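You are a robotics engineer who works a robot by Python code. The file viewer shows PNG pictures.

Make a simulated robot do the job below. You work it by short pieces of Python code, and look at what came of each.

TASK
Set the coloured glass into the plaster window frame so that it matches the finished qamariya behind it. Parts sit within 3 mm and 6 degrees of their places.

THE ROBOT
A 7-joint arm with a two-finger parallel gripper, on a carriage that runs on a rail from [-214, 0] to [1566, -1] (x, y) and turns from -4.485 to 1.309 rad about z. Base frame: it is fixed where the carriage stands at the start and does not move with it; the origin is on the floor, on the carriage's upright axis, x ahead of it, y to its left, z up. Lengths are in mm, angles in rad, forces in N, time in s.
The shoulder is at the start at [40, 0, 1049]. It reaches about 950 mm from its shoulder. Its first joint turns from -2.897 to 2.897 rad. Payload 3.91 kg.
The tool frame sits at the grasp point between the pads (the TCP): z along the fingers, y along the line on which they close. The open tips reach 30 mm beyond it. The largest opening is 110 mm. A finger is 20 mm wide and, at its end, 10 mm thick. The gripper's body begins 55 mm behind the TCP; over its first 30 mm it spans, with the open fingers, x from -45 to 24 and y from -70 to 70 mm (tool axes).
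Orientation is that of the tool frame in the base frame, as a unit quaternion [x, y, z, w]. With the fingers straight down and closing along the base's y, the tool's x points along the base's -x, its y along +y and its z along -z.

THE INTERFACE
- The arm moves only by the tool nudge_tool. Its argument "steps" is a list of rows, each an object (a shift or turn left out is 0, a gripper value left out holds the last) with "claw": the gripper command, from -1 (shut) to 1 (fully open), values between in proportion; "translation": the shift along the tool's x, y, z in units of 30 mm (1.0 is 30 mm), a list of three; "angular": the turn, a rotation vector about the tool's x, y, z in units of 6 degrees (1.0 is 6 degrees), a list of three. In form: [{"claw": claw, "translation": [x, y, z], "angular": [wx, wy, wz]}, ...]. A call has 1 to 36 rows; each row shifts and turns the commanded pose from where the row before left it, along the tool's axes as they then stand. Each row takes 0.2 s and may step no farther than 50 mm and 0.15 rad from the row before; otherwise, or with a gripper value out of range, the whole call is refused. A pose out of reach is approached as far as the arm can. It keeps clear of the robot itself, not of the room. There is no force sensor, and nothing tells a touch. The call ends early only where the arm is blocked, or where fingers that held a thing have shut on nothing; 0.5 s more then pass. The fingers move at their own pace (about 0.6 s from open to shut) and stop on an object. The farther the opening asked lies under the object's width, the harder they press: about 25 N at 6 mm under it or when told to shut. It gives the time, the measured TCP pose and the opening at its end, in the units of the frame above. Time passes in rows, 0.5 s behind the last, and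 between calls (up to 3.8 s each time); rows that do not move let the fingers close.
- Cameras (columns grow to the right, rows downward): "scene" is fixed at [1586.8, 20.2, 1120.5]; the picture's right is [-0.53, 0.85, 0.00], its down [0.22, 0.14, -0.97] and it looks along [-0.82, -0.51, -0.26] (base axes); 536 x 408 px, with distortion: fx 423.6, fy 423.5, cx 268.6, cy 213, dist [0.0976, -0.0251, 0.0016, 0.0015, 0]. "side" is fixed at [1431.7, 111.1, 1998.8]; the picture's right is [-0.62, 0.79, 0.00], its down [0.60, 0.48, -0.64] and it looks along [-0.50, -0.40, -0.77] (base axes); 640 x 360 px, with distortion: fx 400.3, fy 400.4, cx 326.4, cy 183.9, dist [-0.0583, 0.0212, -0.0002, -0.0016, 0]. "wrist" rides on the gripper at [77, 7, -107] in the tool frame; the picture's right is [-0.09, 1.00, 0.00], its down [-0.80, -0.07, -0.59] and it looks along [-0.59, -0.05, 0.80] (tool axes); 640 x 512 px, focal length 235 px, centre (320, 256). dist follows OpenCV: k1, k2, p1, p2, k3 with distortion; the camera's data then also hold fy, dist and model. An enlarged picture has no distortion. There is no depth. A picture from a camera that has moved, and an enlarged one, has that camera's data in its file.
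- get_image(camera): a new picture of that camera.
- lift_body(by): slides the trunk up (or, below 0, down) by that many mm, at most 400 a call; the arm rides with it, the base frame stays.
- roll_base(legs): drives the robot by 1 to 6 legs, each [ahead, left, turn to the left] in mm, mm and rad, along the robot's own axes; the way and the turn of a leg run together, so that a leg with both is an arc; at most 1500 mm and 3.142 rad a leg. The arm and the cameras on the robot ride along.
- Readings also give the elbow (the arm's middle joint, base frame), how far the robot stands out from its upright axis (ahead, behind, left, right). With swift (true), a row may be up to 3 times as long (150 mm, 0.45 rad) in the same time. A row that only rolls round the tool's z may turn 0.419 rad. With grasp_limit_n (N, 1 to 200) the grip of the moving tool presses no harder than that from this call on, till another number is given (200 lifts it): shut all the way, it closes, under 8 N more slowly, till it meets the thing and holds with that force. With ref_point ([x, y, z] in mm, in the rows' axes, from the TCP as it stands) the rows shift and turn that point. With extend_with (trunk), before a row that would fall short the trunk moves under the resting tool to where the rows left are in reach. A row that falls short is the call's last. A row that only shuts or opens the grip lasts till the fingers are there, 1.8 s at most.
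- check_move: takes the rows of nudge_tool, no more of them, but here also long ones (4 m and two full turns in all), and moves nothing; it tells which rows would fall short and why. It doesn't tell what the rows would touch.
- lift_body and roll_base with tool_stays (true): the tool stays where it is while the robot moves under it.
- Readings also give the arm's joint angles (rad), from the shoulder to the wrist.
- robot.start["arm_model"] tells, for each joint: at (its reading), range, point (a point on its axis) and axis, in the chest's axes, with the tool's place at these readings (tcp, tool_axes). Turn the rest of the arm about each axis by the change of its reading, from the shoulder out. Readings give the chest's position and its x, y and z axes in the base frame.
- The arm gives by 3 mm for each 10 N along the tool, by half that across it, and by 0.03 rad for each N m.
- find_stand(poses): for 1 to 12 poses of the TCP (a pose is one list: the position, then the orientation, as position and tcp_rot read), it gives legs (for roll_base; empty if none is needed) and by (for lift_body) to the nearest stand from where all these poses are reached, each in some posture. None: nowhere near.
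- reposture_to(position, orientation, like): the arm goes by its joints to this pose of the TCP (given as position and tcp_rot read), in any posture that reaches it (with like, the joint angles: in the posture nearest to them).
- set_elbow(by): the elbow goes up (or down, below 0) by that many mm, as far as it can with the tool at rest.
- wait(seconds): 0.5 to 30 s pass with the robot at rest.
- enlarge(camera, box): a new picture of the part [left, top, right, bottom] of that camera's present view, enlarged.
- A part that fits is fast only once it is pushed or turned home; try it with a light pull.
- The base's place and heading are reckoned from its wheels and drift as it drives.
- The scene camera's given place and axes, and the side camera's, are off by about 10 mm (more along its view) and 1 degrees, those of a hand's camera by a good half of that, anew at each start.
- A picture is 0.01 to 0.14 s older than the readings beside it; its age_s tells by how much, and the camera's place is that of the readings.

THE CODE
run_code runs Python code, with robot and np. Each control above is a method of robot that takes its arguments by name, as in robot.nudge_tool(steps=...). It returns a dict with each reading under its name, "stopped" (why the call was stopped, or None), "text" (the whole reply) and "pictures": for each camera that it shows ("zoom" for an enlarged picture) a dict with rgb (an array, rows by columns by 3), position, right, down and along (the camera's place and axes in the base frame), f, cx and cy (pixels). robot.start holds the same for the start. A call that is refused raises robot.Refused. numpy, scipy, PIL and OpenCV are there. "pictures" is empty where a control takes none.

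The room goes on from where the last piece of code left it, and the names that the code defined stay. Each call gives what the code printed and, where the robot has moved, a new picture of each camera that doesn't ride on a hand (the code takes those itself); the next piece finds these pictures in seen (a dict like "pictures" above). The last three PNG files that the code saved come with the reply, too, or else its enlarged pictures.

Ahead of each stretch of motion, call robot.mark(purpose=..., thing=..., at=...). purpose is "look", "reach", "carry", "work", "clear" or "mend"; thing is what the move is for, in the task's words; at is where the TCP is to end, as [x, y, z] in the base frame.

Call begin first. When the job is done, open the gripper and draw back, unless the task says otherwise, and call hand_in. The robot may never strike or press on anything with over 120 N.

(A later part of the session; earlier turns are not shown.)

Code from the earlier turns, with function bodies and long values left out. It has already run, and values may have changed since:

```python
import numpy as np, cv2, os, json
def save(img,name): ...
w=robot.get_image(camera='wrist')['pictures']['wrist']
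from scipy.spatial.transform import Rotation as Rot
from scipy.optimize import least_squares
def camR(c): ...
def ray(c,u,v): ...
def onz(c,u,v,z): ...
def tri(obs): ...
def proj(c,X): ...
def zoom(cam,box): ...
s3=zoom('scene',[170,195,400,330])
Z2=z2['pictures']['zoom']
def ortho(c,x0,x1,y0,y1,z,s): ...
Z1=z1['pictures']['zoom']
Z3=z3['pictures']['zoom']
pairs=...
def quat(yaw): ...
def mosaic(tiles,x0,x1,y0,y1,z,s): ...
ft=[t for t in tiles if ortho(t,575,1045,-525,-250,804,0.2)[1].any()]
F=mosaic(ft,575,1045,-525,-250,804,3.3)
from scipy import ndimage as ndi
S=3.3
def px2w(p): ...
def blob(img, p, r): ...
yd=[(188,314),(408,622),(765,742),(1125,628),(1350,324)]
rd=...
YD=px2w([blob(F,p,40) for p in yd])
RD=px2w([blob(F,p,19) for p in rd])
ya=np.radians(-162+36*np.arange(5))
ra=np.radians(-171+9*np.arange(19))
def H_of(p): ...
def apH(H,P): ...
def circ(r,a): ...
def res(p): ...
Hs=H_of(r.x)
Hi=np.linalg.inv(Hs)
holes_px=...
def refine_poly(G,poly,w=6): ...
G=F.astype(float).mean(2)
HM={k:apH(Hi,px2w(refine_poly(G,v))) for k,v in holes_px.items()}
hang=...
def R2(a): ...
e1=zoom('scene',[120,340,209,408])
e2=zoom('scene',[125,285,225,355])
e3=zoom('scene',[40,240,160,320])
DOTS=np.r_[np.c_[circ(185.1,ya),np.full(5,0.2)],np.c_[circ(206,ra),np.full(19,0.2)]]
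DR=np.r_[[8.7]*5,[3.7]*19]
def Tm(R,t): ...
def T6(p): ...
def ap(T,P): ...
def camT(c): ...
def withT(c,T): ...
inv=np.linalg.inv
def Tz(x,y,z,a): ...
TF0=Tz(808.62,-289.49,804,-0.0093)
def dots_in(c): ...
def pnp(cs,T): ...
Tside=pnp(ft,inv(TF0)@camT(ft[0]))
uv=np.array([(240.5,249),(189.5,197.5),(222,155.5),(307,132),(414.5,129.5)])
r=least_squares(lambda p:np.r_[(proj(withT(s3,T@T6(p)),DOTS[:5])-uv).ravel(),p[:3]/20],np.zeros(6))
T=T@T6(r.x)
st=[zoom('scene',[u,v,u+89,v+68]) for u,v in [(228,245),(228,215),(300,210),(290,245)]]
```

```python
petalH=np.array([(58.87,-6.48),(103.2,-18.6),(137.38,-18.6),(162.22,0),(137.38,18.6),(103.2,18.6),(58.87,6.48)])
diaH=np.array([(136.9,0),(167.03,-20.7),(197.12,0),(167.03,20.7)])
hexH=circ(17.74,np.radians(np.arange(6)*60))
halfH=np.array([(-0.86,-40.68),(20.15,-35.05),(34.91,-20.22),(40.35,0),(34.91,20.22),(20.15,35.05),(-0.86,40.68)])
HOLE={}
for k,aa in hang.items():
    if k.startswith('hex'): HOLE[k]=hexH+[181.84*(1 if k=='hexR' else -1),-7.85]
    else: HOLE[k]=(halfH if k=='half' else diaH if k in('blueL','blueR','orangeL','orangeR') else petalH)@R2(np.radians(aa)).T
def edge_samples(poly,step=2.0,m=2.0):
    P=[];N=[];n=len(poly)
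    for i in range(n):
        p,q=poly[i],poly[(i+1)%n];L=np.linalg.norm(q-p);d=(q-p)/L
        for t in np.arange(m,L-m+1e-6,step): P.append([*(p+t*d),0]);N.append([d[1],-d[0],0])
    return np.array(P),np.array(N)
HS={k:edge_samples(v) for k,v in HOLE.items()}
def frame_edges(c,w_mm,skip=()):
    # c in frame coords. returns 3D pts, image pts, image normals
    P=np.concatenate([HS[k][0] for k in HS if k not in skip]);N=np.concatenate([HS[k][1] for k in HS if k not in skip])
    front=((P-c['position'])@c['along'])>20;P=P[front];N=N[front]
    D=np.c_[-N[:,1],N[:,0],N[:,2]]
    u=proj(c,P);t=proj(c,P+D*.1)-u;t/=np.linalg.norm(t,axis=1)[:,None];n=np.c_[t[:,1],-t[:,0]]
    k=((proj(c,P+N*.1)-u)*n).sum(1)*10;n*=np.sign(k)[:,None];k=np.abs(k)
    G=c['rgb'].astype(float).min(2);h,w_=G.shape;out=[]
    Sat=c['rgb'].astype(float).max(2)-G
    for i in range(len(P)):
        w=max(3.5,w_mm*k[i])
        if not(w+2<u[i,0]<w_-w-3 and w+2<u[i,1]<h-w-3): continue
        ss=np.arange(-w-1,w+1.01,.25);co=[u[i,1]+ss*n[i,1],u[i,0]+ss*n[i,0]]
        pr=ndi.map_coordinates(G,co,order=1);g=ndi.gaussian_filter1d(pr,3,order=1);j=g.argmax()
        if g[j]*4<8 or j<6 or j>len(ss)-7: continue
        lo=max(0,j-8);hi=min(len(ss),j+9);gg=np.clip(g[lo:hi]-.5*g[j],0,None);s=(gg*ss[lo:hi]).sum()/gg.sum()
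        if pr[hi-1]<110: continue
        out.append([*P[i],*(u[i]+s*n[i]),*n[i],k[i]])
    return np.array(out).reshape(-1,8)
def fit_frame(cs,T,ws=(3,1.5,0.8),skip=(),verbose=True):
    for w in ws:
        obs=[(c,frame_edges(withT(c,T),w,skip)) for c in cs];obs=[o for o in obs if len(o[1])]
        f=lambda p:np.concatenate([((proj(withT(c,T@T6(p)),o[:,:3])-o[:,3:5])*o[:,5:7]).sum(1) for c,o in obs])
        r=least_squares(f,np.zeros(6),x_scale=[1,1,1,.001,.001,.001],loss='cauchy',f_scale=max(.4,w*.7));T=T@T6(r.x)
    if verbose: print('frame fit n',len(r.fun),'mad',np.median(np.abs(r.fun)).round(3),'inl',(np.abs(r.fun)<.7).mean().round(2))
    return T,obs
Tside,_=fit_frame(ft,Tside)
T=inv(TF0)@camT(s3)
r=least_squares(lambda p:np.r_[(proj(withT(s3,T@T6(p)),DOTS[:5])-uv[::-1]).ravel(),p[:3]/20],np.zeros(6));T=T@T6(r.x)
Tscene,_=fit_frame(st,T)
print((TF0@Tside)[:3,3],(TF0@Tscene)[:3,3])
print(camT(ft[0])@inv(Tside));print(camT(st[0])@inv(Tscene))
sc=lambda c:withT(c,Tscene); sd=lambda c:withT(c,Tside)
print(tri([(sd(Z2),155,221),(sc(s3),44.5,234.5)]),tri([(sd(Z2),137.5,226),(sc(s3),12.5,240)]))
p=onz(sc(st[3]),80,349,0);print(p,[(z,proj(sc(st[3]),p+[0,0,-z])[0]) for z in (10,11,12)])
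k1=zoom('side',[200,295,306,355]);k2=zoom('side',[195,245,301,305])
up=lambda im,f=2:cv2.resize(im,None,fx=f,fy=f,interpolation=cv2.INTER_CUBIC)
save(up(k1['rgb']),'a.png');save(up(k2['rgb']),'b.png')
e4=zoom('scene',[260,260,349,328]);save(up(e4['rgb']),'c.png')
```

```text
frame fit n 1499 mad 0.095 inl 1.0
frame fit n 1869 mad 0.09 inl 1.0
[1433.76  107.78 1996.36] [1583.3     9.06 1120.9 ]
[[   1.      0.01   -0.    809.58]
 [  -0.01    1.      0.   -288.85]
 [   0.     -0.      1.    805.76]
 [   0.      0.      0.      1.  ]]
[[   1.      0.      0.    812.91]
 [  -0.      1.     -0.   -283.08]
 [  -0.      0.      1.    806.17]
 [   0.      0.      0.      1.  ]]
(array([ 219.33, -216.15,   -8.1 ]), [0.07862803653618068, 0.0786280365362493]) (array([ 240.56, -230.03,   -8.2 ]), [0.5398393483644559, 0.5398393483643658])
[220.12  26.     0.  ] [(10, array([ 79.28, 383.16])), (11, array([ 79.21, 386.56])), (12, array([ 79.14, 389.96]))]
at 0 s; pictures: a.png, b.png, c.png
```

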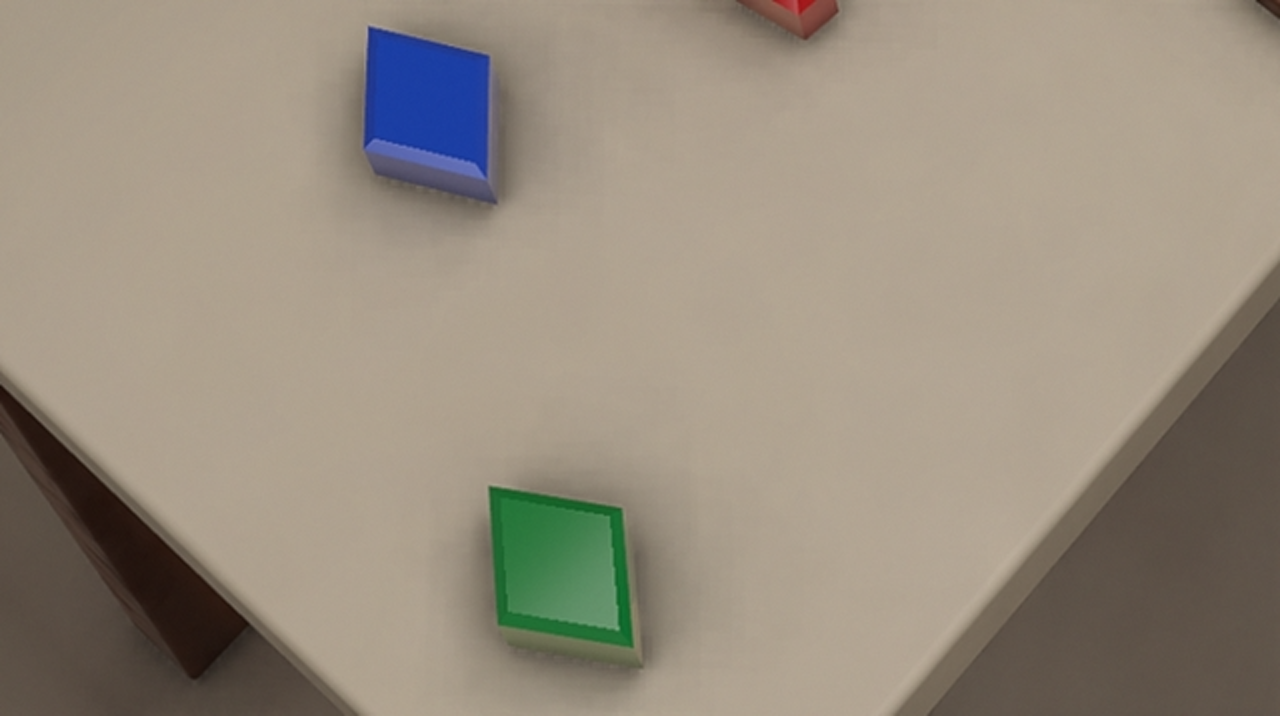

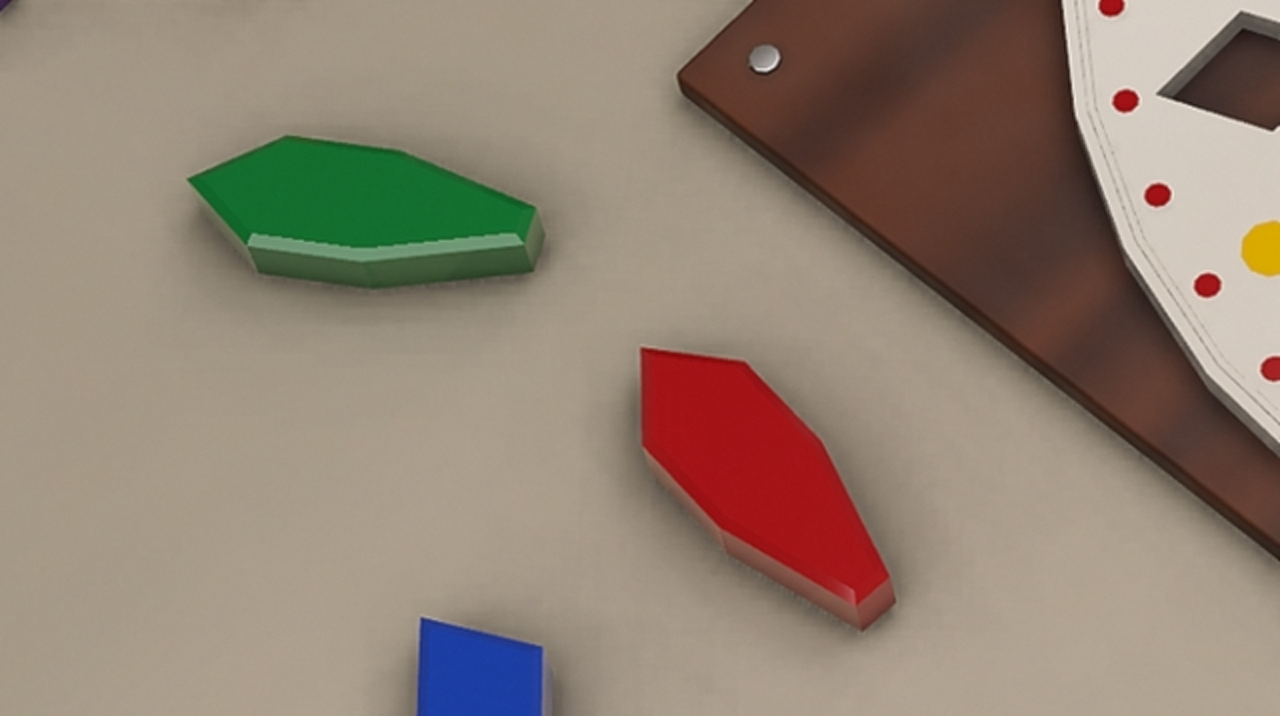

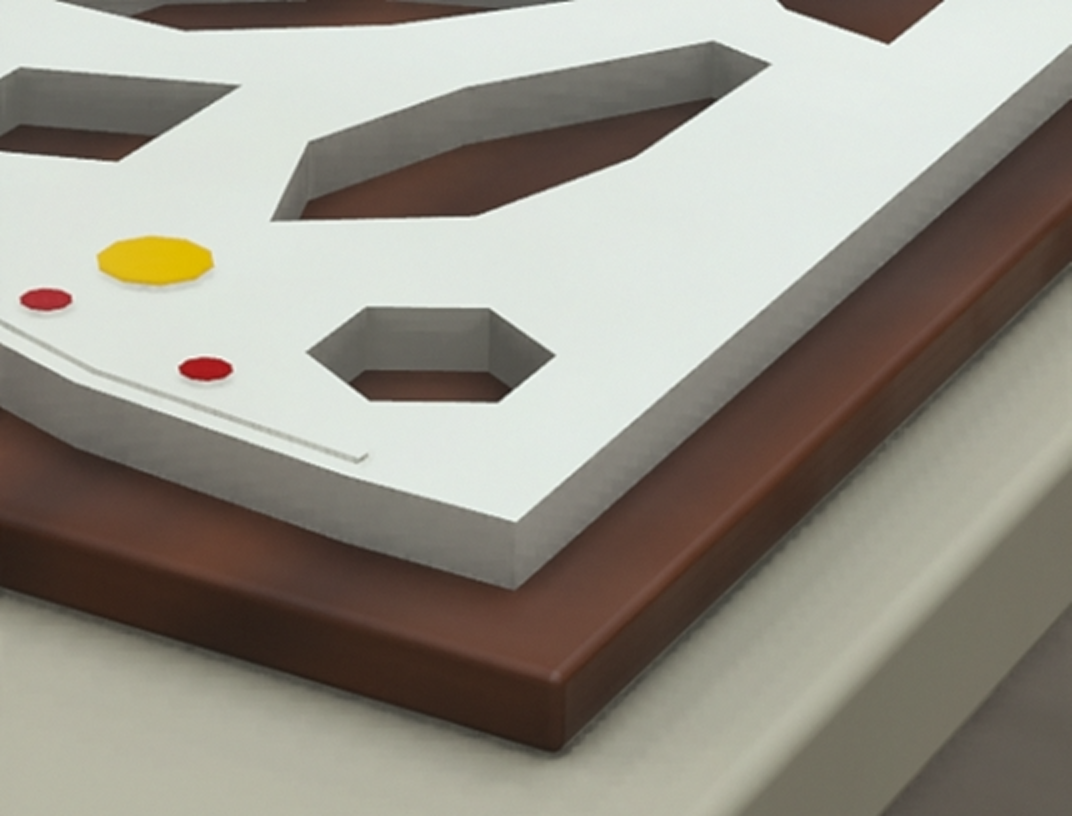

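```python
h2=lambda p:((p[0]+.5)/2-.5,(p[1]+.5)/2-.5)
def t2(cs,ps,cc,pc): return tri([(sd(cs),*h2(ps)),(sc(cc),*h2(pc))])
A={}
for n,ps,pc in [('sh1',(498,625),(432,627)),('sh2',(634,648),(803,635)),('sh3',(622,508),(753,415)),('sh4',(488,486),(403,405)),('bot2',(643,667),(813,785)),('bot1',(508,644),(443,774)),('top1',(509,611),(461,587)),('top2',(620,630),(764,596))]:
    A[n],e=t2(k1,ps,e1,pc);print(n,A[n],e)
print(np.linalg.norm(A['sh2']-A['sh4']),np.linalg.norm(A['sh1']-A['sh3']),np.linalg.norm(A['sh1']-A['sh2']),np.linalg.norm(A['top1']-A['top2']),np.linalg.norm(A['bot1']-A['bot2']))
for n,ps,pc in [('tip',(640,347),(487,162)),('b1',(856,603),(921,378)),('b2',(890,576),(982,347)),('b1b',(863,631),(926,485)),('w1',(642,445),(496,251)),('w2',(745,362),(672,162)),('m1',(719,527),(650,320))]:
    A[n],e=t2(k2,ps,e2,pc);print(n,A[n],e)
print(np.linalg.norm(A['tip']-(A['b1']+A['b2'])/2),np.linalg.norm(A['w1']-A['w2']),np.linalg.norm(A['b1']-A['b2']))
```

```text
sh1 [487.1  -21.44  -4.11] [0.06521431734187058, 0.0652143173419626]
sh2 [469.79   8.96  -4.01] [0.14300452557846338, 0.14300452557859814]
sh3 [447.46 -18.06  -4.27] [0.06781679782889474, 0.06781679782887926]
sh4 [464.99 -48.41  -3.87] [0.04727118627334664, 0.04727118627330412]
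bot2 [469.43   8.57 -20.89] [0.040841189392366306, 0.04084118939239778]
bot1 [486.86 -21.92 -20.65] [0.03923061195218959, 0.03923061195226196]
top1 [483.33 -21.18  -2.11] [0.1887409503662941, 0.1887409503663497]
top2 [469.15   3.67  -2.33] [0.16360214538155138, 0.1636021453814438]
57.57091243541816 39.776644845963325 34.98352881927157 28.60693133033137 35.12311322274361
tip [ 307.77 -175.55   -3.84] [0.015866364011820552, 0.01586636401174753]
b1 [324.03 -76.29  -4.42] [0.09741638763637742, 0.09741638763646686]
b2 [312.79 -74.43  -4.27] [0.053618728208953914, 0.0536187282089111]
b1b [324.53 -75.77 -20.82] [0.10069096765643439, 0.10069096765652406]
w1 [ 327.98 -153.97   -4.16] [0.004574661141955893, 0.0045746611420224665]
w2 [ 293.17 -149.92   -3.43] [0.6790303459039063, 0.6790303459038693]
m1 [ 331.63 -120.31   -4.32] [0.09024790786691439, 0.09024790786701913]
100.75517765450769 35.05905102472251 11.400946694167775
at 0 s; pictures: none, as the robot has not moved
```

```python
def inset(poly,c):
    n=len(poly);L=[]
    for i in range(n):
        p,q=poly[i],poly[(i+1)%n];d=(q-p)/np.linalg.norm(q-p);nn=np.array([d[1],-d[0]]);L.append((nn,nn@p-c))
    return np.array([np.linalg.solve([L[i-1][0],L[i][0]],[L[i-1][1],L[i][1]]) for i in range(n)])
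# piece-local frames: origin at bottom, at the grasp centre
ORG={'petal':117.,'dia':167.02,'hex':0.,'half':19.75}
HL={'petal':petalH-[117,0],'dia':diaH-[167.02,0],'hex':hexH,'half':halfH-[19.75,0]}
CL={k:0.85 for k in HL}
def piece_samples(kind,camp,c=None,step=2.0):
    poly=inset(HL[kind],CL[kind] if c is None else c);n=len(poly);P=[];D=[];N=[];Sil=[];fr=[]
    for i in range(n):
        p,q=poly[i],poly[(i+1)%n];L=np.linalg.norm(q-p);d=(q-p)/L;nn=np.array([d[1],-d[0],0])
        v=camp-np.r_[(p+q)/2,18];cs=nn@v/np.hypot(nn@v,v[2]);fr.append(cs>0)
        bev=(nn*0.6+np.array([0,0,.8]))@v/np.hypot(nn@v,v[2])>0.03
        for t in np.arange(1.5,L-1.5+1e-6,step):
            if bev: P.append([*(p+t*d),18]);D.append([*d,0]);N.append(nn);Sil.append(0 if cs<=0 else 1)
            if cs>0.1: P.append([*(p+t*d),1.2]);D.append([*d,0]);N.append(nn);Sil.append(2)
    for i in range(n):
        if fr[i]!=fr[i-1]:
            for z in np.arange(3,17,2.5): P.append([*poly[i],z]);D.append([0,0,1]);N.append([*(poly[i]/np.linalg.norm(poly[i])),0]);Sil.append(3)
    return np.array(P,float),np.array(D,float),np.array(N),np.array(Sil)
def piece_edges(c,kind,T,w_mm,mask=None):
    P,D,N,Sil=piece_samples(kind,ap(inv(T),c['position'])[0])
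    W=ap(T,P);u=proj(c,W);t=proj(c,ap(T,P+.1*D))-u;t/=np.linalg.norm(t,axis=1)[:,None];n=np.c_[t[:,1],-t[:,0]]
    k=c['f']/((W-c['position'])@c['along']);I=c['rgb'].astype(float);h,w_=I.shape[:2];out=[]
    for i in range(len(P)):
        w=max(3.5,w_mm*k[i])
        if k[i]<0 or not(w+2<u[i,0]<w_-w-3 and w+2<u[i,1]<h-w-3): continue
        if mask is not None and mask[int(u[i,1]),int(u[i,0])]: continue
        ss=np.arange(-w-1,w+1.01,.25);co=[u[i,1]+ss*n[i,1],u[i,0]+ss*n[i,0]]
        g=np.sqrt(sum(ndi.gaussian_filter1d(ndi.map_coordinates(I[...,ch],co,order=1),3,order=1)**2 for ch in range(3)))
        j=(g*np.exp(-.5*(ss/w)**2*2)).argmax()
        lo=max(0,j-3);j=lo+g[lo:j+4].argmax()
        if g[j]*4<7 or j<5 or j>len(ss)-6: continue
        lo=max(0,j-8);hi=min(len(ss),j+9);gg=np.clip(g[lo:hi]-.6*g[j],0,None);s=(gg*ss[lo:hi]).sum()/gg.sum()
        out.append([*P[i],*(u[i]+s*n[i]),*n[i],k[i],Sil[i],*N[i]])
    return np.array(out).reshape(-1,12)
def fit_piece(cs,kind,T,free=(0,1,5),ws=(5,3,1.5,.8,.8),masks=None,fitc=False,verbose=True):
    free=list(free)
    def full(p): q=np.zeros(6);q[free]=p[:len(free)];return T6(q)
    for w in ws:
        obs=[(c,piece_edges(c,kind,T,w,None if masks is None else masks[i])) for i,c in enumerate(cs)];obs=[o for o in obs if len(o[1])]
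        def f(p): return np.concatenate([((proj(c,ap(T@full(p),o[:,:3]+(p[-1] if fitc else 0)*o[:,9:12]))-o[:,3:5])*o[:,5:7]).sum(1)/o[:,7]*np.where(o[:,8]==2,.6,1) for c,o in obs])
        r=least_squares(f,np.zeros(len(free)+fitc),x_scale=[1 if i<3 else .02 for i in free]+[1]*fitc,loss='cauchy',f_scale=w*.25);T=T@full(r.x)
    if verbose: print(' piece fit n',len(r.fun),'mad mm',np.median(np.abs(r.fun)).round(3),'inl',(np.abs(r.fun)<.3).mean().round(2),('grow %.2f'%r.x[-1]) if fitc else '')
    return T
def draw_piece(im,c,kind,T,f=1,col=(255,255,255)):
    poly=inset(HL[kind],CL[kind]);P,D,N,Sil=piece_samples(kind,ap(inv(T),c['position'])[0])
    for u in (proj(c,ap(T,P))+.5)*f-.5: cv2.circle(im,(int(u[0]*16),int(u[1]*16)),12,col,-1,cv2.LINE_AA,4)
    return im
def yawof(T): return np.arctan2(T[1,0],T[0,0])
def desc(T): return np.r_[T[:3,3],Rot.from_matrix(T[:3,:3]).as_euler('ZYX',degrees=True)]
init={'orange1':('dia',316,-429,-42),'halfY':('half',466,-328,113),'yellowP':('petal',500,-440,95),'green1':('petal',417,-520,52),'blueP':('petal',529,-578,-158),'purple1':('hex',465,-670,5),'blue1':('dia',361,-716,-45),
'red1':('petal',942,-583,-163),'red2':('petal',1119,-425,-97),'blue2':('dia',1210,-429,-96),'green2':('petal',1135,-571,-59),'orange2':('dia',1076,-671,49),'purple2':('hex',1150,-722,5),'greenD':('dia',1276,-314,85)}
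PC={};ims=[];PV={}
for k,(kind,x,y,aa) in init.items():
    p=onz(sd(ft[0]),*proj(ft[0],[x,y,800])[0],-4)
    T=Tz(p[0],p[1],-22,np.radians(aa))
    u=proj(sd(robot.start['pictures']['side']),p-[0,0,8])[0];c1=zoom('side',[u[0]-53,min(u[1],330)-30,u[0]+53,min(u[1],330)+30])
    u=proj(sc(robot.start['pictures']['scene']),p-[0,0,8])[0];c2=zoom('scene',[u[0]-44,min(u[1],374)-34,u[0]+44,min(u[1],374)+34])
    PV[k]=(c1,c2)
    T=fit_piece([sd(c1)],kind,T,verbose=False)
    T2=fit_piece([sd(c1),sc(c2)],kind,T,free=(0,1,2,5),ws=(2,1,.8),fitc=True)
    PC[k]=T;print(k,desc(T),desc(T2))
    u=proj(sd(c1),p-[0,0,8])[0].astype(int)
    im=draw_piece(up(c1['rgb']),sd(c1),kind,T,2);im=np.pad(im,((200,200),(200,200),(0,0)))
    ims.append(im[2*u[1]+50:2*u[1]+350,2*u[0]+20:2*u[0]+380])
ims+= [ims[0]*0]*2
save(np.vstack([np.hstack(ims[i:i+4]) for i in range(0,16,4)]),'a.png')
wl=zoom('wrist',[110,215,270,343]);wr=zoom('wrist',[385,205,545,333])
save(np.hstack([wl['rgb'],wr['rgb']]),'b.png')
```

```text
piece fit n 184 mad mm 0.081 inl 0.83 grow 0.19
orange1 [-490.8  -140.5   -22.    -58.31    0.      0.  ] [-490.77 -140.54  -21.91  -58.2     0.      0.  ]
 piece fit n 269 mad mm 0.068 inl 0.96 grow 0.04
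halfY [-345.53  -36.27  -22.    112.18    0.      0.  ] [-345.55  -36.24  -21.98  112.25    0.      0.  ]
 piece fit n 294 mad mm 0.089 inl 0.82 grow -0.05
yellowP [-309.13 -153.43  -22.    100.19    0.      0.  ] [-309.28 -153.51  -22.21  100.21    0.      0.  ]
 piece fit n 288 mad mm 0.067 inl 0.81 grow 0.05
green1 [-391.9  -229.87  -22.     55.02    0.      0.  ] [-391.9  -229.88  -21.99   55.04    0.      0.  ]
 piece fit n 316 mad mm 0.062 inl 0.84 grow 0.09
blueP [-277.86 -288.93  -22.   -157.02    0.      0.  ] [-277.87 -288.96  -22.   -156.95    0.      0.  ]
 piece fit n 129 mad mm 0.093 inl 0.83 grow 0.11
purple1 [-340.82 -380.37  -22.      6.25    0.      0.  ] [-340.8  -380.44  -22.      5.82    0.      0.  ]
 piece fit n 184 mad mm 0.08 inl 0.85 grow 0.14
blue1 [-444.24 -428.11  -22.    -42.87    0.      0.  ] [-444.27 -428.2   -22.04  -42.74    0.      0.  ]
 piece fit n 313 mad mm 0.073 inl 0.93 grow 0.14
red1 [ 135.06 -288.78  -22.   -162.36    0.      0.  ] [ 135.25 -288.66  -21.67 -162.29    0.      0.  ]
 piece fit n 287 mad mm 0.057 inl 0.97 grow 0.10
red2 [ 312.52 -131.93  -22.    -96.33    0.      0.  ] [ 312.57 -131.87  -21.81  -96.31    0.      0.  ]
 piece fit n 182 mad mm 0.044 inl 0.9 grow 0.14
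blue2 [ 405.06 -135.86  -22.    -99.76    0.      0.  ] [ 405.04 -135.81  -21.79  -99.72    0.      0.  ]
 piece fit n 288 mad mm 0.046 inl 0.88 grow 0.11
green2 [ 329.86 -276.8   -22.    -59.61    0.      0.  ] [ 329.95 -276.77  -21.79  -59.66    0.      0.  ]
 piece fit n 183 mad mm 0.06 inl 0.95 grow 0.10
orange2 [ 271.09 -376.94  -22.     47.97    0.      0.  ] [ 271.19 -376.81  -21.78   47.88    0.      0.  ]
 piece fit n 127 mad mm 0.061 inl 0.78 grow 0.08
purple2 [ 346.09 -425.77  -22.      4.73    0.      0.  ] [ 346.07 -425.73  -21.94    4.55    0.      0.  ]
 piece fit n 170 mad mm 0.038 inl 0.88 grow 0.14
greenD [467.58 -19.73 -22.    85.05   0.     0.  ] [467.54 -19.65 -21.87  85.03   0.     0.  ]
at 0 s; pictures: a.png, b.png
```

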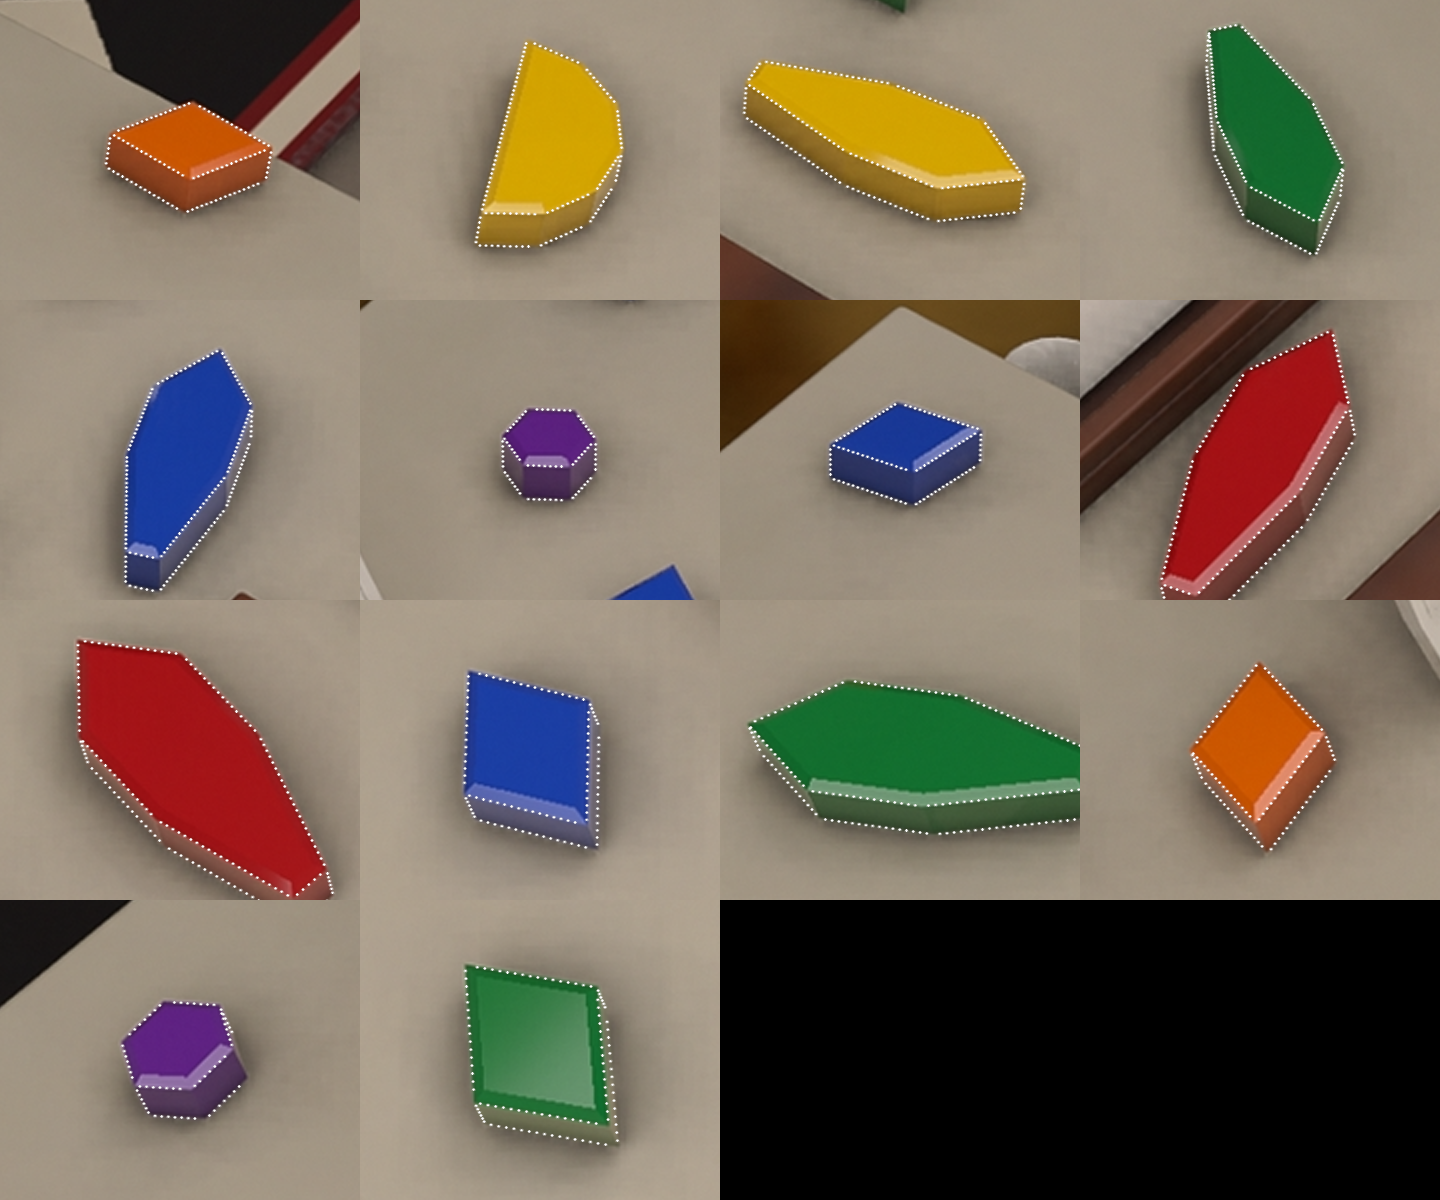

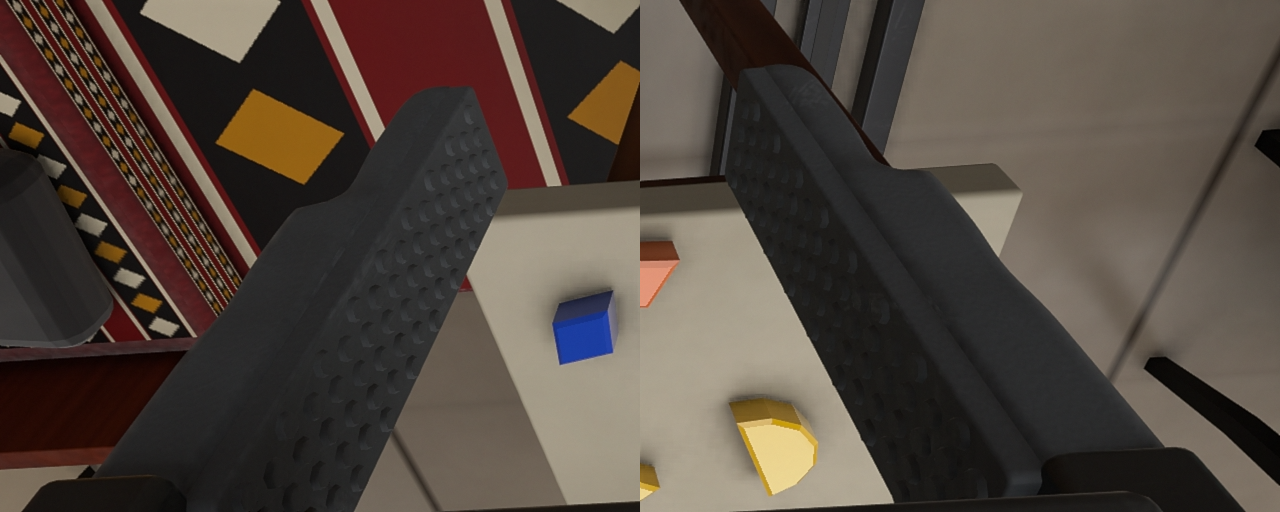

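```python
for k in CL: CL[k]=0.75
KIND={k:v[0] for k,v in init.items()}
def poseT(r): return Tm(Rot.from_quat(r['tcp_rot']).as_matrix(),r['position'])
T0=poseT(robot.start);print(robot.start['tcp_rot'],robot.start['position'])
X0=inv(T0)@camT(w);print(X0.round(4).tolist())
wz=[zoom('wrist',[235,262,342,347]),zoom('wrist',[335,258,442,343])]
def fit_cam_pieces(cs,T,names,ws=(8,5,3,1.5,.8,.8)):
    for w_ in ws:
        obs=[(c,k,piece_edges(withT(c,T),KIND[k],PC[k],w_)) for c in cs for k in names];obs=[o for o in obs if len(o[2])]
        f=lambda p:np.concatenate([((proj(withT(c,T@T6(p)),ap(PC[k],o[:,:3]))-o[:,3:5])*o[:,5:7]).sum(1)/o[:,7] for c,k,o in obs])
        r=least_squares(f,np.zeros(6),x_scale=[1,1,1,.003,.003,.003],loss='cauchy',f_scale=w_*.25);T=T@T6(r.x)
    print('cam fit',len(r.fun),np.median(np.abs(r.fun)));return T
pts={'blue1':(255.5,298),'purple1':(284,325),'green1':(339,307),'orange1':(382,274.5),'halfY':(419,317.5)}
T=inv(TF0)@camT(w)
r=least_squares(lambda p:np.r_[np.concatenate([proj(withT(w,T@T6(p)),ap(PC[k],[0,0,19]))[0]-v for k,v in pts.items()]),p[:3]/20],np.zeros(6));T=T@T6(r.x)
Tw0=fit_cam_pieces(wz,T,list(pts),ws=(4,3,1.5,.8,.8))
print(desc(Tw0),desc(camT(w)@inv(Tw0)))
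f1=zoom('scene',[318,62,407,130]);f2=zoom('side',[360,10,466,70])
save(np.vstack([up(f1['rgb'][200:380,130:400],4),up(f2['rgb'][150:330,170:440],4)]),'a.png')
for c in (wl,wr): print(proj(c,ap(T0,[[x,y,30] for y in (-54.9,54.9) for x in (10,-10)])))
```

```text
[0.0, 1.0, -0.001, 0.0] [45.3, -548.5, 1085.3]
[[-0.087, -0.8013, -0.592, 78.4], [0.9962, -0.0707, -0.0507, 7.5874], [-0.0013, -0.5941, 0.8044, -106.3154], [0.0, 0.0, 0.0, 1.0]]
cam fit 586 0.10939907645658631
[-830.68 -243.69  377.15   84.94    0.12  144.05] [ 800.68 -295.8   822.15    0.07   -0.52    0.03]
[[ 493.55   30.48]
 [ 528.3   131.32]
 [1176.83  -23.97]
 [1162.09   84.42]]
[[-606.45   70.48]
 [-571.7   171.32]
 [  76.83   16.03]
 [  62.09  124.42]]
at 0 s; pictures: a.png
```

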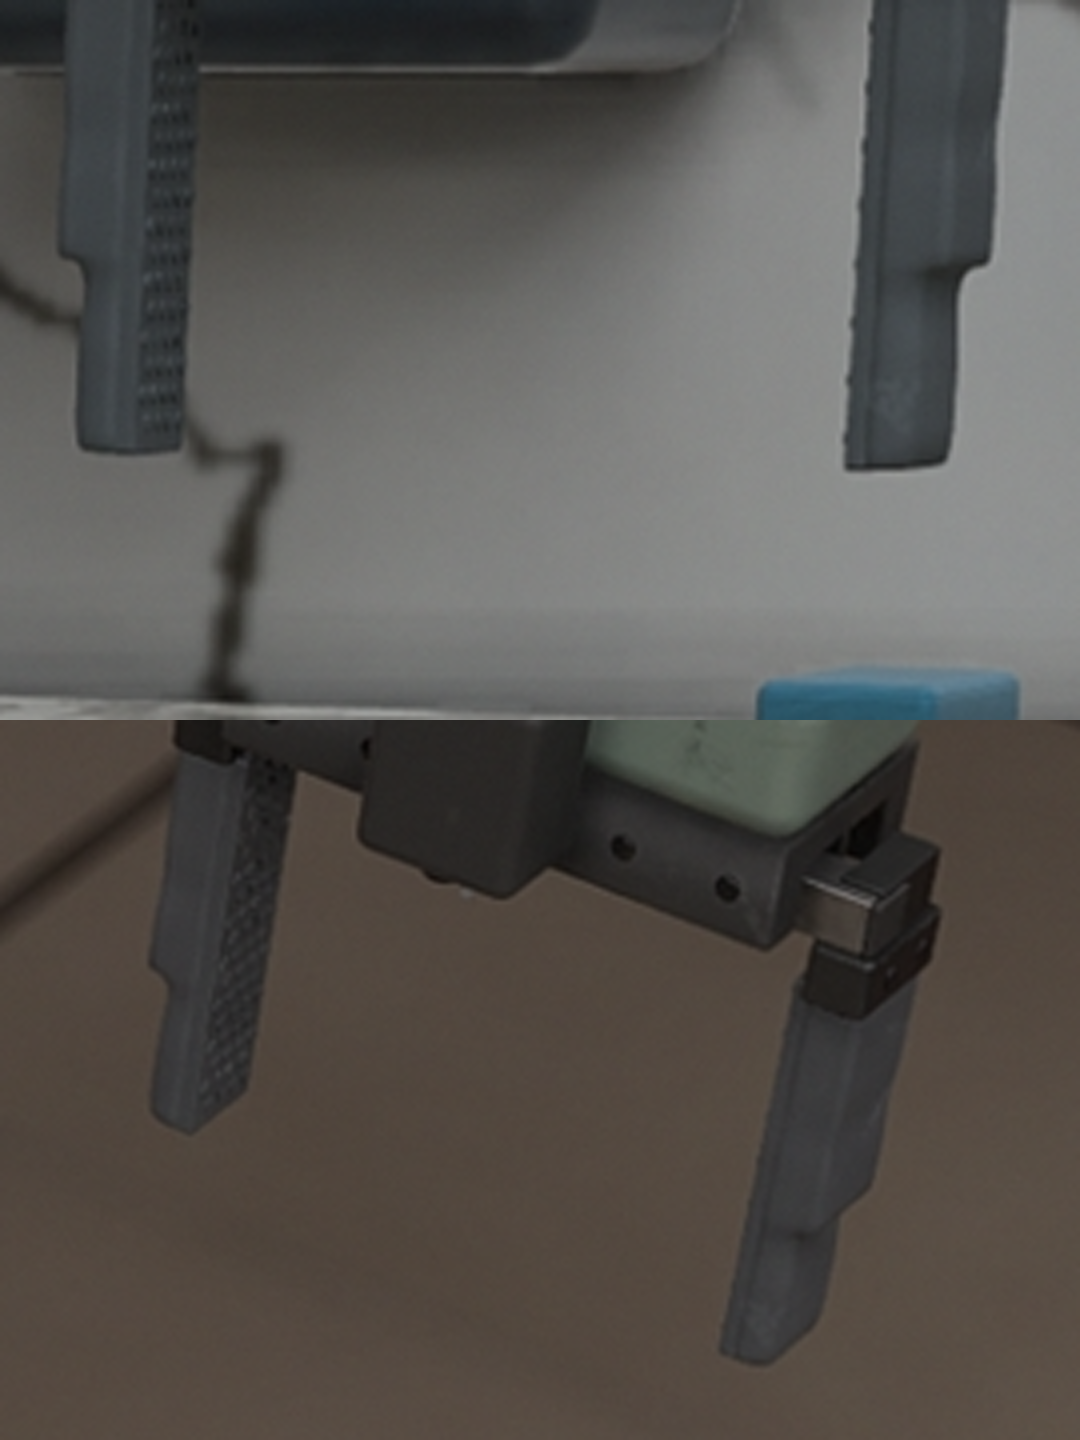

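```python
q4=lambda p,o:((p[0]+.5)/4-.5+o[0],(p[1]+.5)/4-.5+o[1])
oS=(130,200);oD=(170,150)
FT=[((-10,-54.9,30),(140,455),(193,415),(wl,508,189)),((10,-54.9,30),(182,451),(248,372),(wl,473,87)),((-10,54.9,30),(845,470),(719,633),(wr,86,180))]
for P,ps,pd,pw in FT:
    X,e=tri([(sc(f1),*q4(ps,oS)),(sd(f2),*q4(pd,oD))])
    X3,e3=tri([(sc(f1),*q4(ps,oS)),(sd(f2),*q4(pd,oD)),(withT(pw[0],Tw0),*pw[1:])])
    print(X,np.array(e),X3,np.array(e3),'frame origin',ap(T0,P)[0]-X3)
tipP=np.array([(-10,-54.9,30),(10,-54.9,30),(-10,54.9,30),(10,54.9,30)]);tipO=[(wl,508,189),(wl,473,87),(wr,86,180),(wr,100,68)]
def f(p):
    TFx=Tz(*p);Xc=inv(T0)@TFx@Tw0
    return np.concatenate([proj(withT(o[0],Xc),P)[0]-o[1:] for P,o in zip(tipP,tipO)])
r=least_squares(f,[808,-289,810,0]);print(r.x,r.x[3]*1000,r.fun)
Xc=inv(T0)@Tz(*r.x)@Tw0;print(Xc[:3,3],Rot.from_matrix((inv(X0)@Xc)[:3,:3]).as_rotvec(degrees=True))
```

```text
[-741.8  -307.23  251.87] [0.4 0.4] [-740.78 -307.04  252.39] [0.81 0.18 0.65] frame origin [ 796.08 -296.42  803.02]
[-760.47 -307.51  251.75] [0.01 0.01] [-760.04 -307.36  251.92] [0.16 0.11 0.13] frame origin [ 795.34 -296.1   803.49]
[-741.64 -196.56  251.83] [0.16 0.16] [-740.59 -196.15  252.21] [0.38 0.32 0.18] frame origin [ 795.89 -297.51  802.98]
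[ 797.28 -298.81  801.53   -0.  ] -2.6800525348785467 [ 2.04  0.7  -1.66 -0.69 -1.57  0.02  1.23  0.02]
[ 79.34   8.04 -93.4 ] [ 0.52 -0.2   0.13]
at 0 s; pictures: none, as the robot has not moved
```

```python
TF=Tz(796.3,-297.8,802.3,-0.0015)
Xc=inv(T0)@Tz(*r.x)@Tw0
HK={k:('hex' if k.startswith('hex') else 'half' if k=='half' else 'dia' if k in('blueL','blueR','orangeL','orangeR') else 'petal') for k in HOLE}
def holeT(k,yaw=None):
    a=np.radians(hang[k])
    c=HOLE[k].mean(0) if HK[k]=='hex' else ORG[HK[k]]*np.array([np.cos(a),np.sin(a)])
    return Tz(c[0],c[1],-10,a if yaw is None else np.radians(yaw))
DA=np.degrees(np.arctan2(20.7,30.11))
# piece, hole, grasp heading in piece frame, final piece yaw
PLAN=[('orange1','orangeL',180+DA,-108),('purple1','hexL',60,0),('halfY','half',-90,270),('green1','greenR',180,-54),('blue1','blueL',180+DA,-144),('blueP','blueP',180,-90),
('red2','redR',180,-18),('green2','greenL',180,-126),('red1','redL',180,-162),('orange2','orangeR',-DA,108),('blue2','blueR',180-DA,-36),('purple2','hexR',120,0)]
WID={'petal':35.7,'dia':32.6,'hex':29.2,'half':39.7}
FLIP=np.diag([1.,-1,-1,1])
TIPZ=11.8
def graspT(Tp,g): return Tp@Tz(0,0,TIPZ+30,np.radians(g))@FLIP
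def polydist(A,B):
    def d(P,Q): return min(-cv2.pointPolygonTest(Q.astype(np.float32),(float(p[0]),float(p[1])),True) for p in P)
    return min(d(A,B),d(B,A))
def fingers(T,o): return [ap(T,[[-10,s*o/2,30],[10,s*o/2,30],[10,s*(o/2+10),30],[-10,s*(o/2+10),30]])[:,:2] for s in(1,-1)]
done=[]
for p,h,g,y in PLAN:
    Tg=graspT(PC[p],g);Th=graspT(holeT(h,y),g)
    dh=min([polydist(fg,HOLE[k]) for fg in fingers(Th,WID[KIND[p]]+8) for k in done]+[99])
    dp=min(polydist(fg,ap(PC[k],np.c_[HL[KIND[k]],np.zeros(len(HL[KIND[k]]))])[:,:2]) for fg in fingers(Tg,WID[KIND[p]]+20) for k in PC if k!=p)
    print(p,desc(TF@Tg)[:4],h,desc(TF@Th)[:4],round(dh,1),round(dp,1));done.append(h)
MP={}
for k,(p,q) in pairs.items():
    MP[k],e=tri([(sd(Z1),*p),(sc(Z3),*q)]);print(k,MP[k],np.array(e))
print(fingers(graspT(PC['red1'],180),46))
```

```text
orange1 [ 305.28 -437.56  822.1   156.11] orangeL [ 744.45 -456.57  834.1   106.42] 99 96.9
purple1 [ 454.91 -677.66  822.1    66.16] hexL [ 614.45 -305.38  834.1    59.91] 99 65.4
halfY [ 450.72 -333.55  822.1    22.09] half [ 796.27 -317.55  834.1   179.91] 83.1 38.1
green1 [ 404.06 -527.08  822.1  -125.07] greenR [ 864.93 -392.56  834.1   125.91] 69.2 59.1
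blue1 [ 351.42 -725.24  822.1   171.55] blueL [ 661.03 -395.77  834.1    70.42] 51.9 71.5
blueP [ 518.01 -586.31  822.1    22.9 ] blueP [ 796.12 -414.8   834.1    89.91] 10.9 41.7
red2 [1108.62 -430.19  822.1    83.59] redR [ 907.52 -334.12  834.1   161.91] 18.5 33.9
green2 [1125.75 -575.09  822.1   120.3 ] greenL [ 727.39 -392.35  834.1    53.91] 10.9 51.2
red1 [ 930.93 -586.78  822.1    17.56] redL [ 684.97 -333.79  834.1    17.91] 10.9 107.9
orange2 [1066.82 -675.14  822.1    13.38] orangeR [ 847.67 -456.72  834.1    73.41] 7.5 42.8
blue2 [1201.16 -434.26  822.1    45.64] blueR [ 931.27 -396.17  834.1   109.41] 7.5 39.6
purple2 [1141.76 -724.09  822.1   124.65] hexR [ 978.13 -305.92  834.1   119.91] 17.5 52.7
y1 [ 175.24 -375.64   73.45] [0.32 0.32]
y2 [ 108.89 -409.07  160.04] [0.08 0.08]
y3 [   0.86 -421.74  192.28] [0.14 0.14]
y4 [-109.2  -409.27  159.27] [0.12 0.12]
y5 [-177.45 -375.52   72.63] [0.22 0.22]
corner [ 220.54 -347.56   -5.94] [3.04 3.04]
ledge [ 195.26 -325.47   -0.74] [0.51 0.51]
ledge2 [-197.45 -323.4     2.79] [0.85 0.85]
ledgeb [ 199.45 -322.73  -19.06] [0.66 0.66]
[array([[ 132.5 , -313.73],
       [ 151.56, -307.67],
       [ 154.59, -317.2 ],
       [ 135.53, -323.26]]), array([[ 118.56, -269.89],
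       [ 137.62, -263.83],
       [ 134.59, -254.3 ],
       [ 115.53, -260.36]])]
at 0 s; pictures: none, as the robot has not moved
```

```python
robot.mark(purpose='reach',thing='orange glass diamond',at=[305,-438,822])
R=robot.roll_base(legs=[[400,0,0]]);print(R['text'])
w1=robot.get_image(camera='wrist')['pictures']['wrist'];save(w1['rgb'],'w.png');print({a:b for a,b in w1.items() if a!='rgb'})
print((inv(poseT(R))@camT(w1)).round(4).tolist())
```

```text
clock: 2.7
position: [445.4, -548.7, 1085.1]
tcp_rot: [0.002, 1.0, 0.0, -0.001]
gripper_width: 109.8
joint angles: [1.267, 0.471, -0.417, 1.473, 0.195, 1.237, -1.709]
elbow: [488.6, -197.7, 1371.2]
trunk travel left (down, up): [-494.0, 96.0]
robot x, y, heading: [403.1, -0.6, -0.001]
stands out: [1374.0, 827.0, 220.0, 618.0]
chest position: [402.7, -0.8, 1049.7]
chest axes: [[1.0, -0.0046, -0.0001], [0.0046, 1.0, -0.0002], [0.0001, 0.0002, 1.0]]
{'position': array([ 367.7, -541.3, 1192.3]), 'right': array([ 0.09,  1.  , -0.  ]), 'down': array([ 0.8 , -0.07,  0.59]), 'along': array([ 0.59, -0.06, -0.8 ]), 'f': 235.1, 'cx': 320.0, 'cy': 256.0, 'age_s': 0.038}
[[-0.0876, -0.8004, -0.593, 77.9432], [0.9962, -0.0697, -0.0531, 7.0887], [0.0012, -0.5954, 0.8034, -107.0444], [0.0, 0.0, 0.0, 1.0]]
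at 3 s; pictures: scene, side, w.png
```

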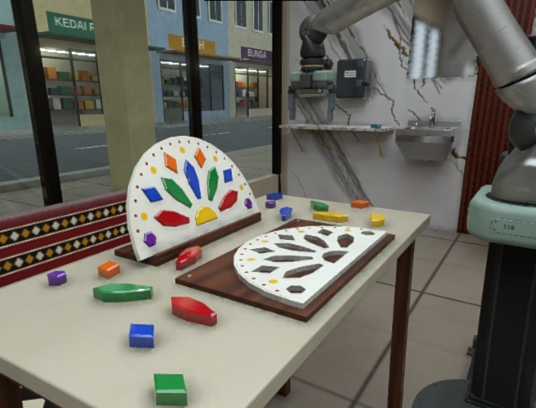

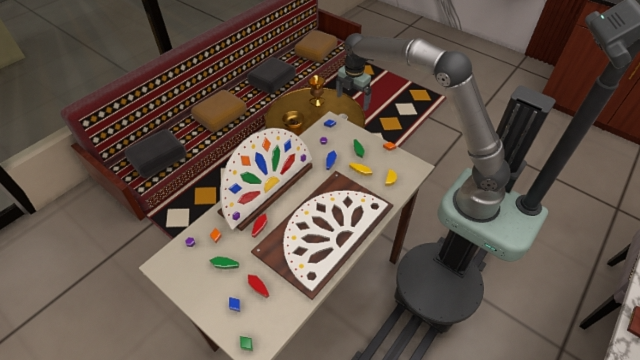

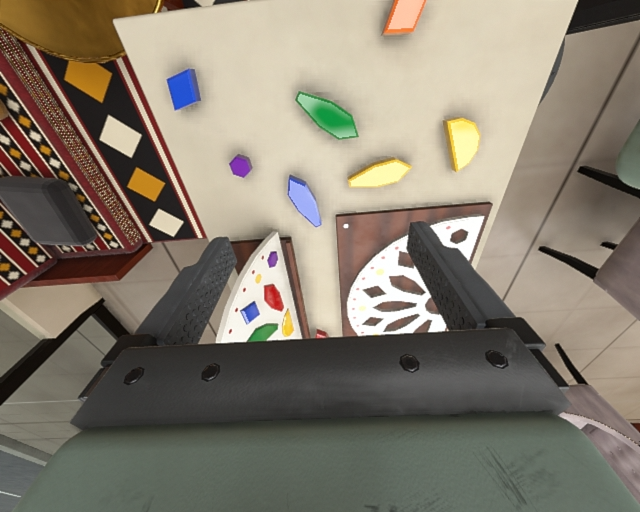

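```python
import time
def wtiles():
    return [zoom('wrist',[u,v,u+213.3,v+170.6]) for v in (0,170) for u in (0,213.3,426.6)]
def hull_mask(m,c,P,dil=0):
    p=(P-c['position'])@camR(c)
    if (p[:,2]<5).any(): return
    u=np.clip(proj(c,P),-5000,5000).astype(np.int32);hl=cv2.convexHull(u);cv2.fillConvexPoly(m,hl,1)
    if dil: cv2.polylines(m,[hl],True,1,dil*2)
def box(x0,x1,y0,y1,z0,z1): return np.array([[x,y,z] for x in(x0,x1) for y in(y0,y1) for z in(z0,z1)],float)
def prism(kind,g=0):
    p=inset(HL[kind],CL[kind]-g);q=inset(HL[kind],CL[kind]+2.5-g);return np.r_[np.c_[p,np.zeros(len(p))],np.c_[p,np.full(len(p),18)],np.c_[q,np.full(len(p),20)]]
def grip_mask(c,Tt,o,wrist=True,g=0.8):
    m=np.zeros(c['rgb'].shape[:2],np.uint8)
    for s in(1,-1):
        hull_mask(m,c,ap(Tt,box(-10-g,10+g,s*(o/2-g),s*(o/2+11+g),-55,30+g)));hull_mask(m,c,ap(Tt,box(-11-g,11+g,s*(o/2-g),s*(o/2+16+g),-55,6)))
        hull_mask(m,c,ap(Tt,box(-16,16,s*(o/2-1),s*(o/2+18),-70,-47)))
    hull_mask(m,c,ap(Tt,box(-25,25,-66,66,-110,-58)))
    if not wrist:
        hull_mask(m,c,ap(Tt,box(-47,0,-22,22,-110,-55)));hull_mask(m,c,ap(Tt,box(-45,45,-45,45,-250,-100)));hull_mask(m,c,ap(Tt,box(30,105,-20,32,-145,-85)))
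    return m
PLACED={};HELD=None
def locate(cs,Tt,o,held=None,ws=(6,3,1.5,.8,.8),verbose=True):
    # Tt: guess of tool pose in frame coords; returns wrist camera pose in frame coords
    T=Tt@Xc
    for w_ in ws:
        obs=[]
        for c in cs:
            cc=withT(c,T);m=grip_mask(withT(c,Xc),np.eye(4),o,g=2)
            if held is not None: hull_mask(m,withT(c,Xc),ap(held[1],prism(KIND[held[0]],3)))
            for k in PC:
                if held is not None and k==held[0]: continue
                if k in PLACED: continue
                d=(PC[k][:3,3]-cc['position'])
                if d@cc['along']<60 or np.linalg.norm(d)>520: continue
                e=piece_edges(cc,KIND[k],PC[k],w_,m)
                if len(e):
                    e=e[:,:8].copy();e[:,:3]=ap(PC[k],e[:,:3]);obs.append((c,e))
            for k in PLACED: hull_mask(m,cc,ap(PC[k],prism(KIND[k],3)))
            e=frame_edges(cc,min(w_,3),skip=[h for h in PLACED.values()] if len(PLACED)<12 else ())
            if len(e):
                e=e[m[e[:,4].astype(int),e[:,3].astype(int)]==0]
                if len(e): obs.append((c,e))
        f=lambda p:np.concatenate([((proj(withT(c,T@T6(p)),e[:,:3])-e[:,3:5])*e[:,5:7]).sum(1) for c,e in obs])
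        r=least_squares(f,np.zeros(6),x_scale=[1,1,1,.003,.003,.003],loss='cauchy',f_scale=w_*.7);T=T@T6(r.x)
    if verbose: print(' locate n',len(r.fun),'mad px',np.median(np.abs(r.fun)).round(2),'inl',(np.abs(r.fun)<1).mean().round(2))
    return T
AM=robot.start['arm_model']
def FK(q):
    T=np.eye(4)
    for i in range(7):
        a=np.array(AM['axis'][i]);a=a/np.linalg.norm(a);p=np.array(AM['point'][i]);Rm=Rot.from_rotvec(a*(q[i]-AM['at'][i])).as_matrix();T=T@Tm(Rm,p-Rm@p)
    M=np.array(AM['tool_axes']).T;U,_,Vt=np.linalg.svd(M)
    return T@Tm(U@Vt,AM['tcp'])
def tdesc(T): return desc(T@FLIP)
t=time.time();cs=wtiles();print(time.time()-t)
Tw1=locate(cs,inv(TF)@poseT(R),110);print(time.time()-t)
LOG=[dict(R=robot.start,Tw=Tw0,st=0),dict(R=R,Tw=Tw1,st=1)]
for L in LOG: print(tdesc(TF@L['Tw']@inv(Xc)),tdesc(poseT(L['R'])),tdesc(FK(L['R']['joint angles'])))
```

```text
5.606652021408081
 locate n 1351 mad px 0.22 inl 0.97
6.942017316818237
[  44.61 -548.38 1086.07 -179.93    0.      0.11] [  45.3  -548.5  1085.3   180.      0.      0.11] [  45.18 -549.05   35.71 -179.9    -0.05    0.1 ]
[ 442.51 -549.34 1085.74  179.83    0.05    0.16] [ 445.4  -548.7  1085.1   179.77   -0.11    0.  ] [  45.18 -549.05   35.71 -179.9    -0.05    0.1 ]
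at 3 s; pictures: 091_zoom.png, 092_zoom.png, 093_zoom.png
```

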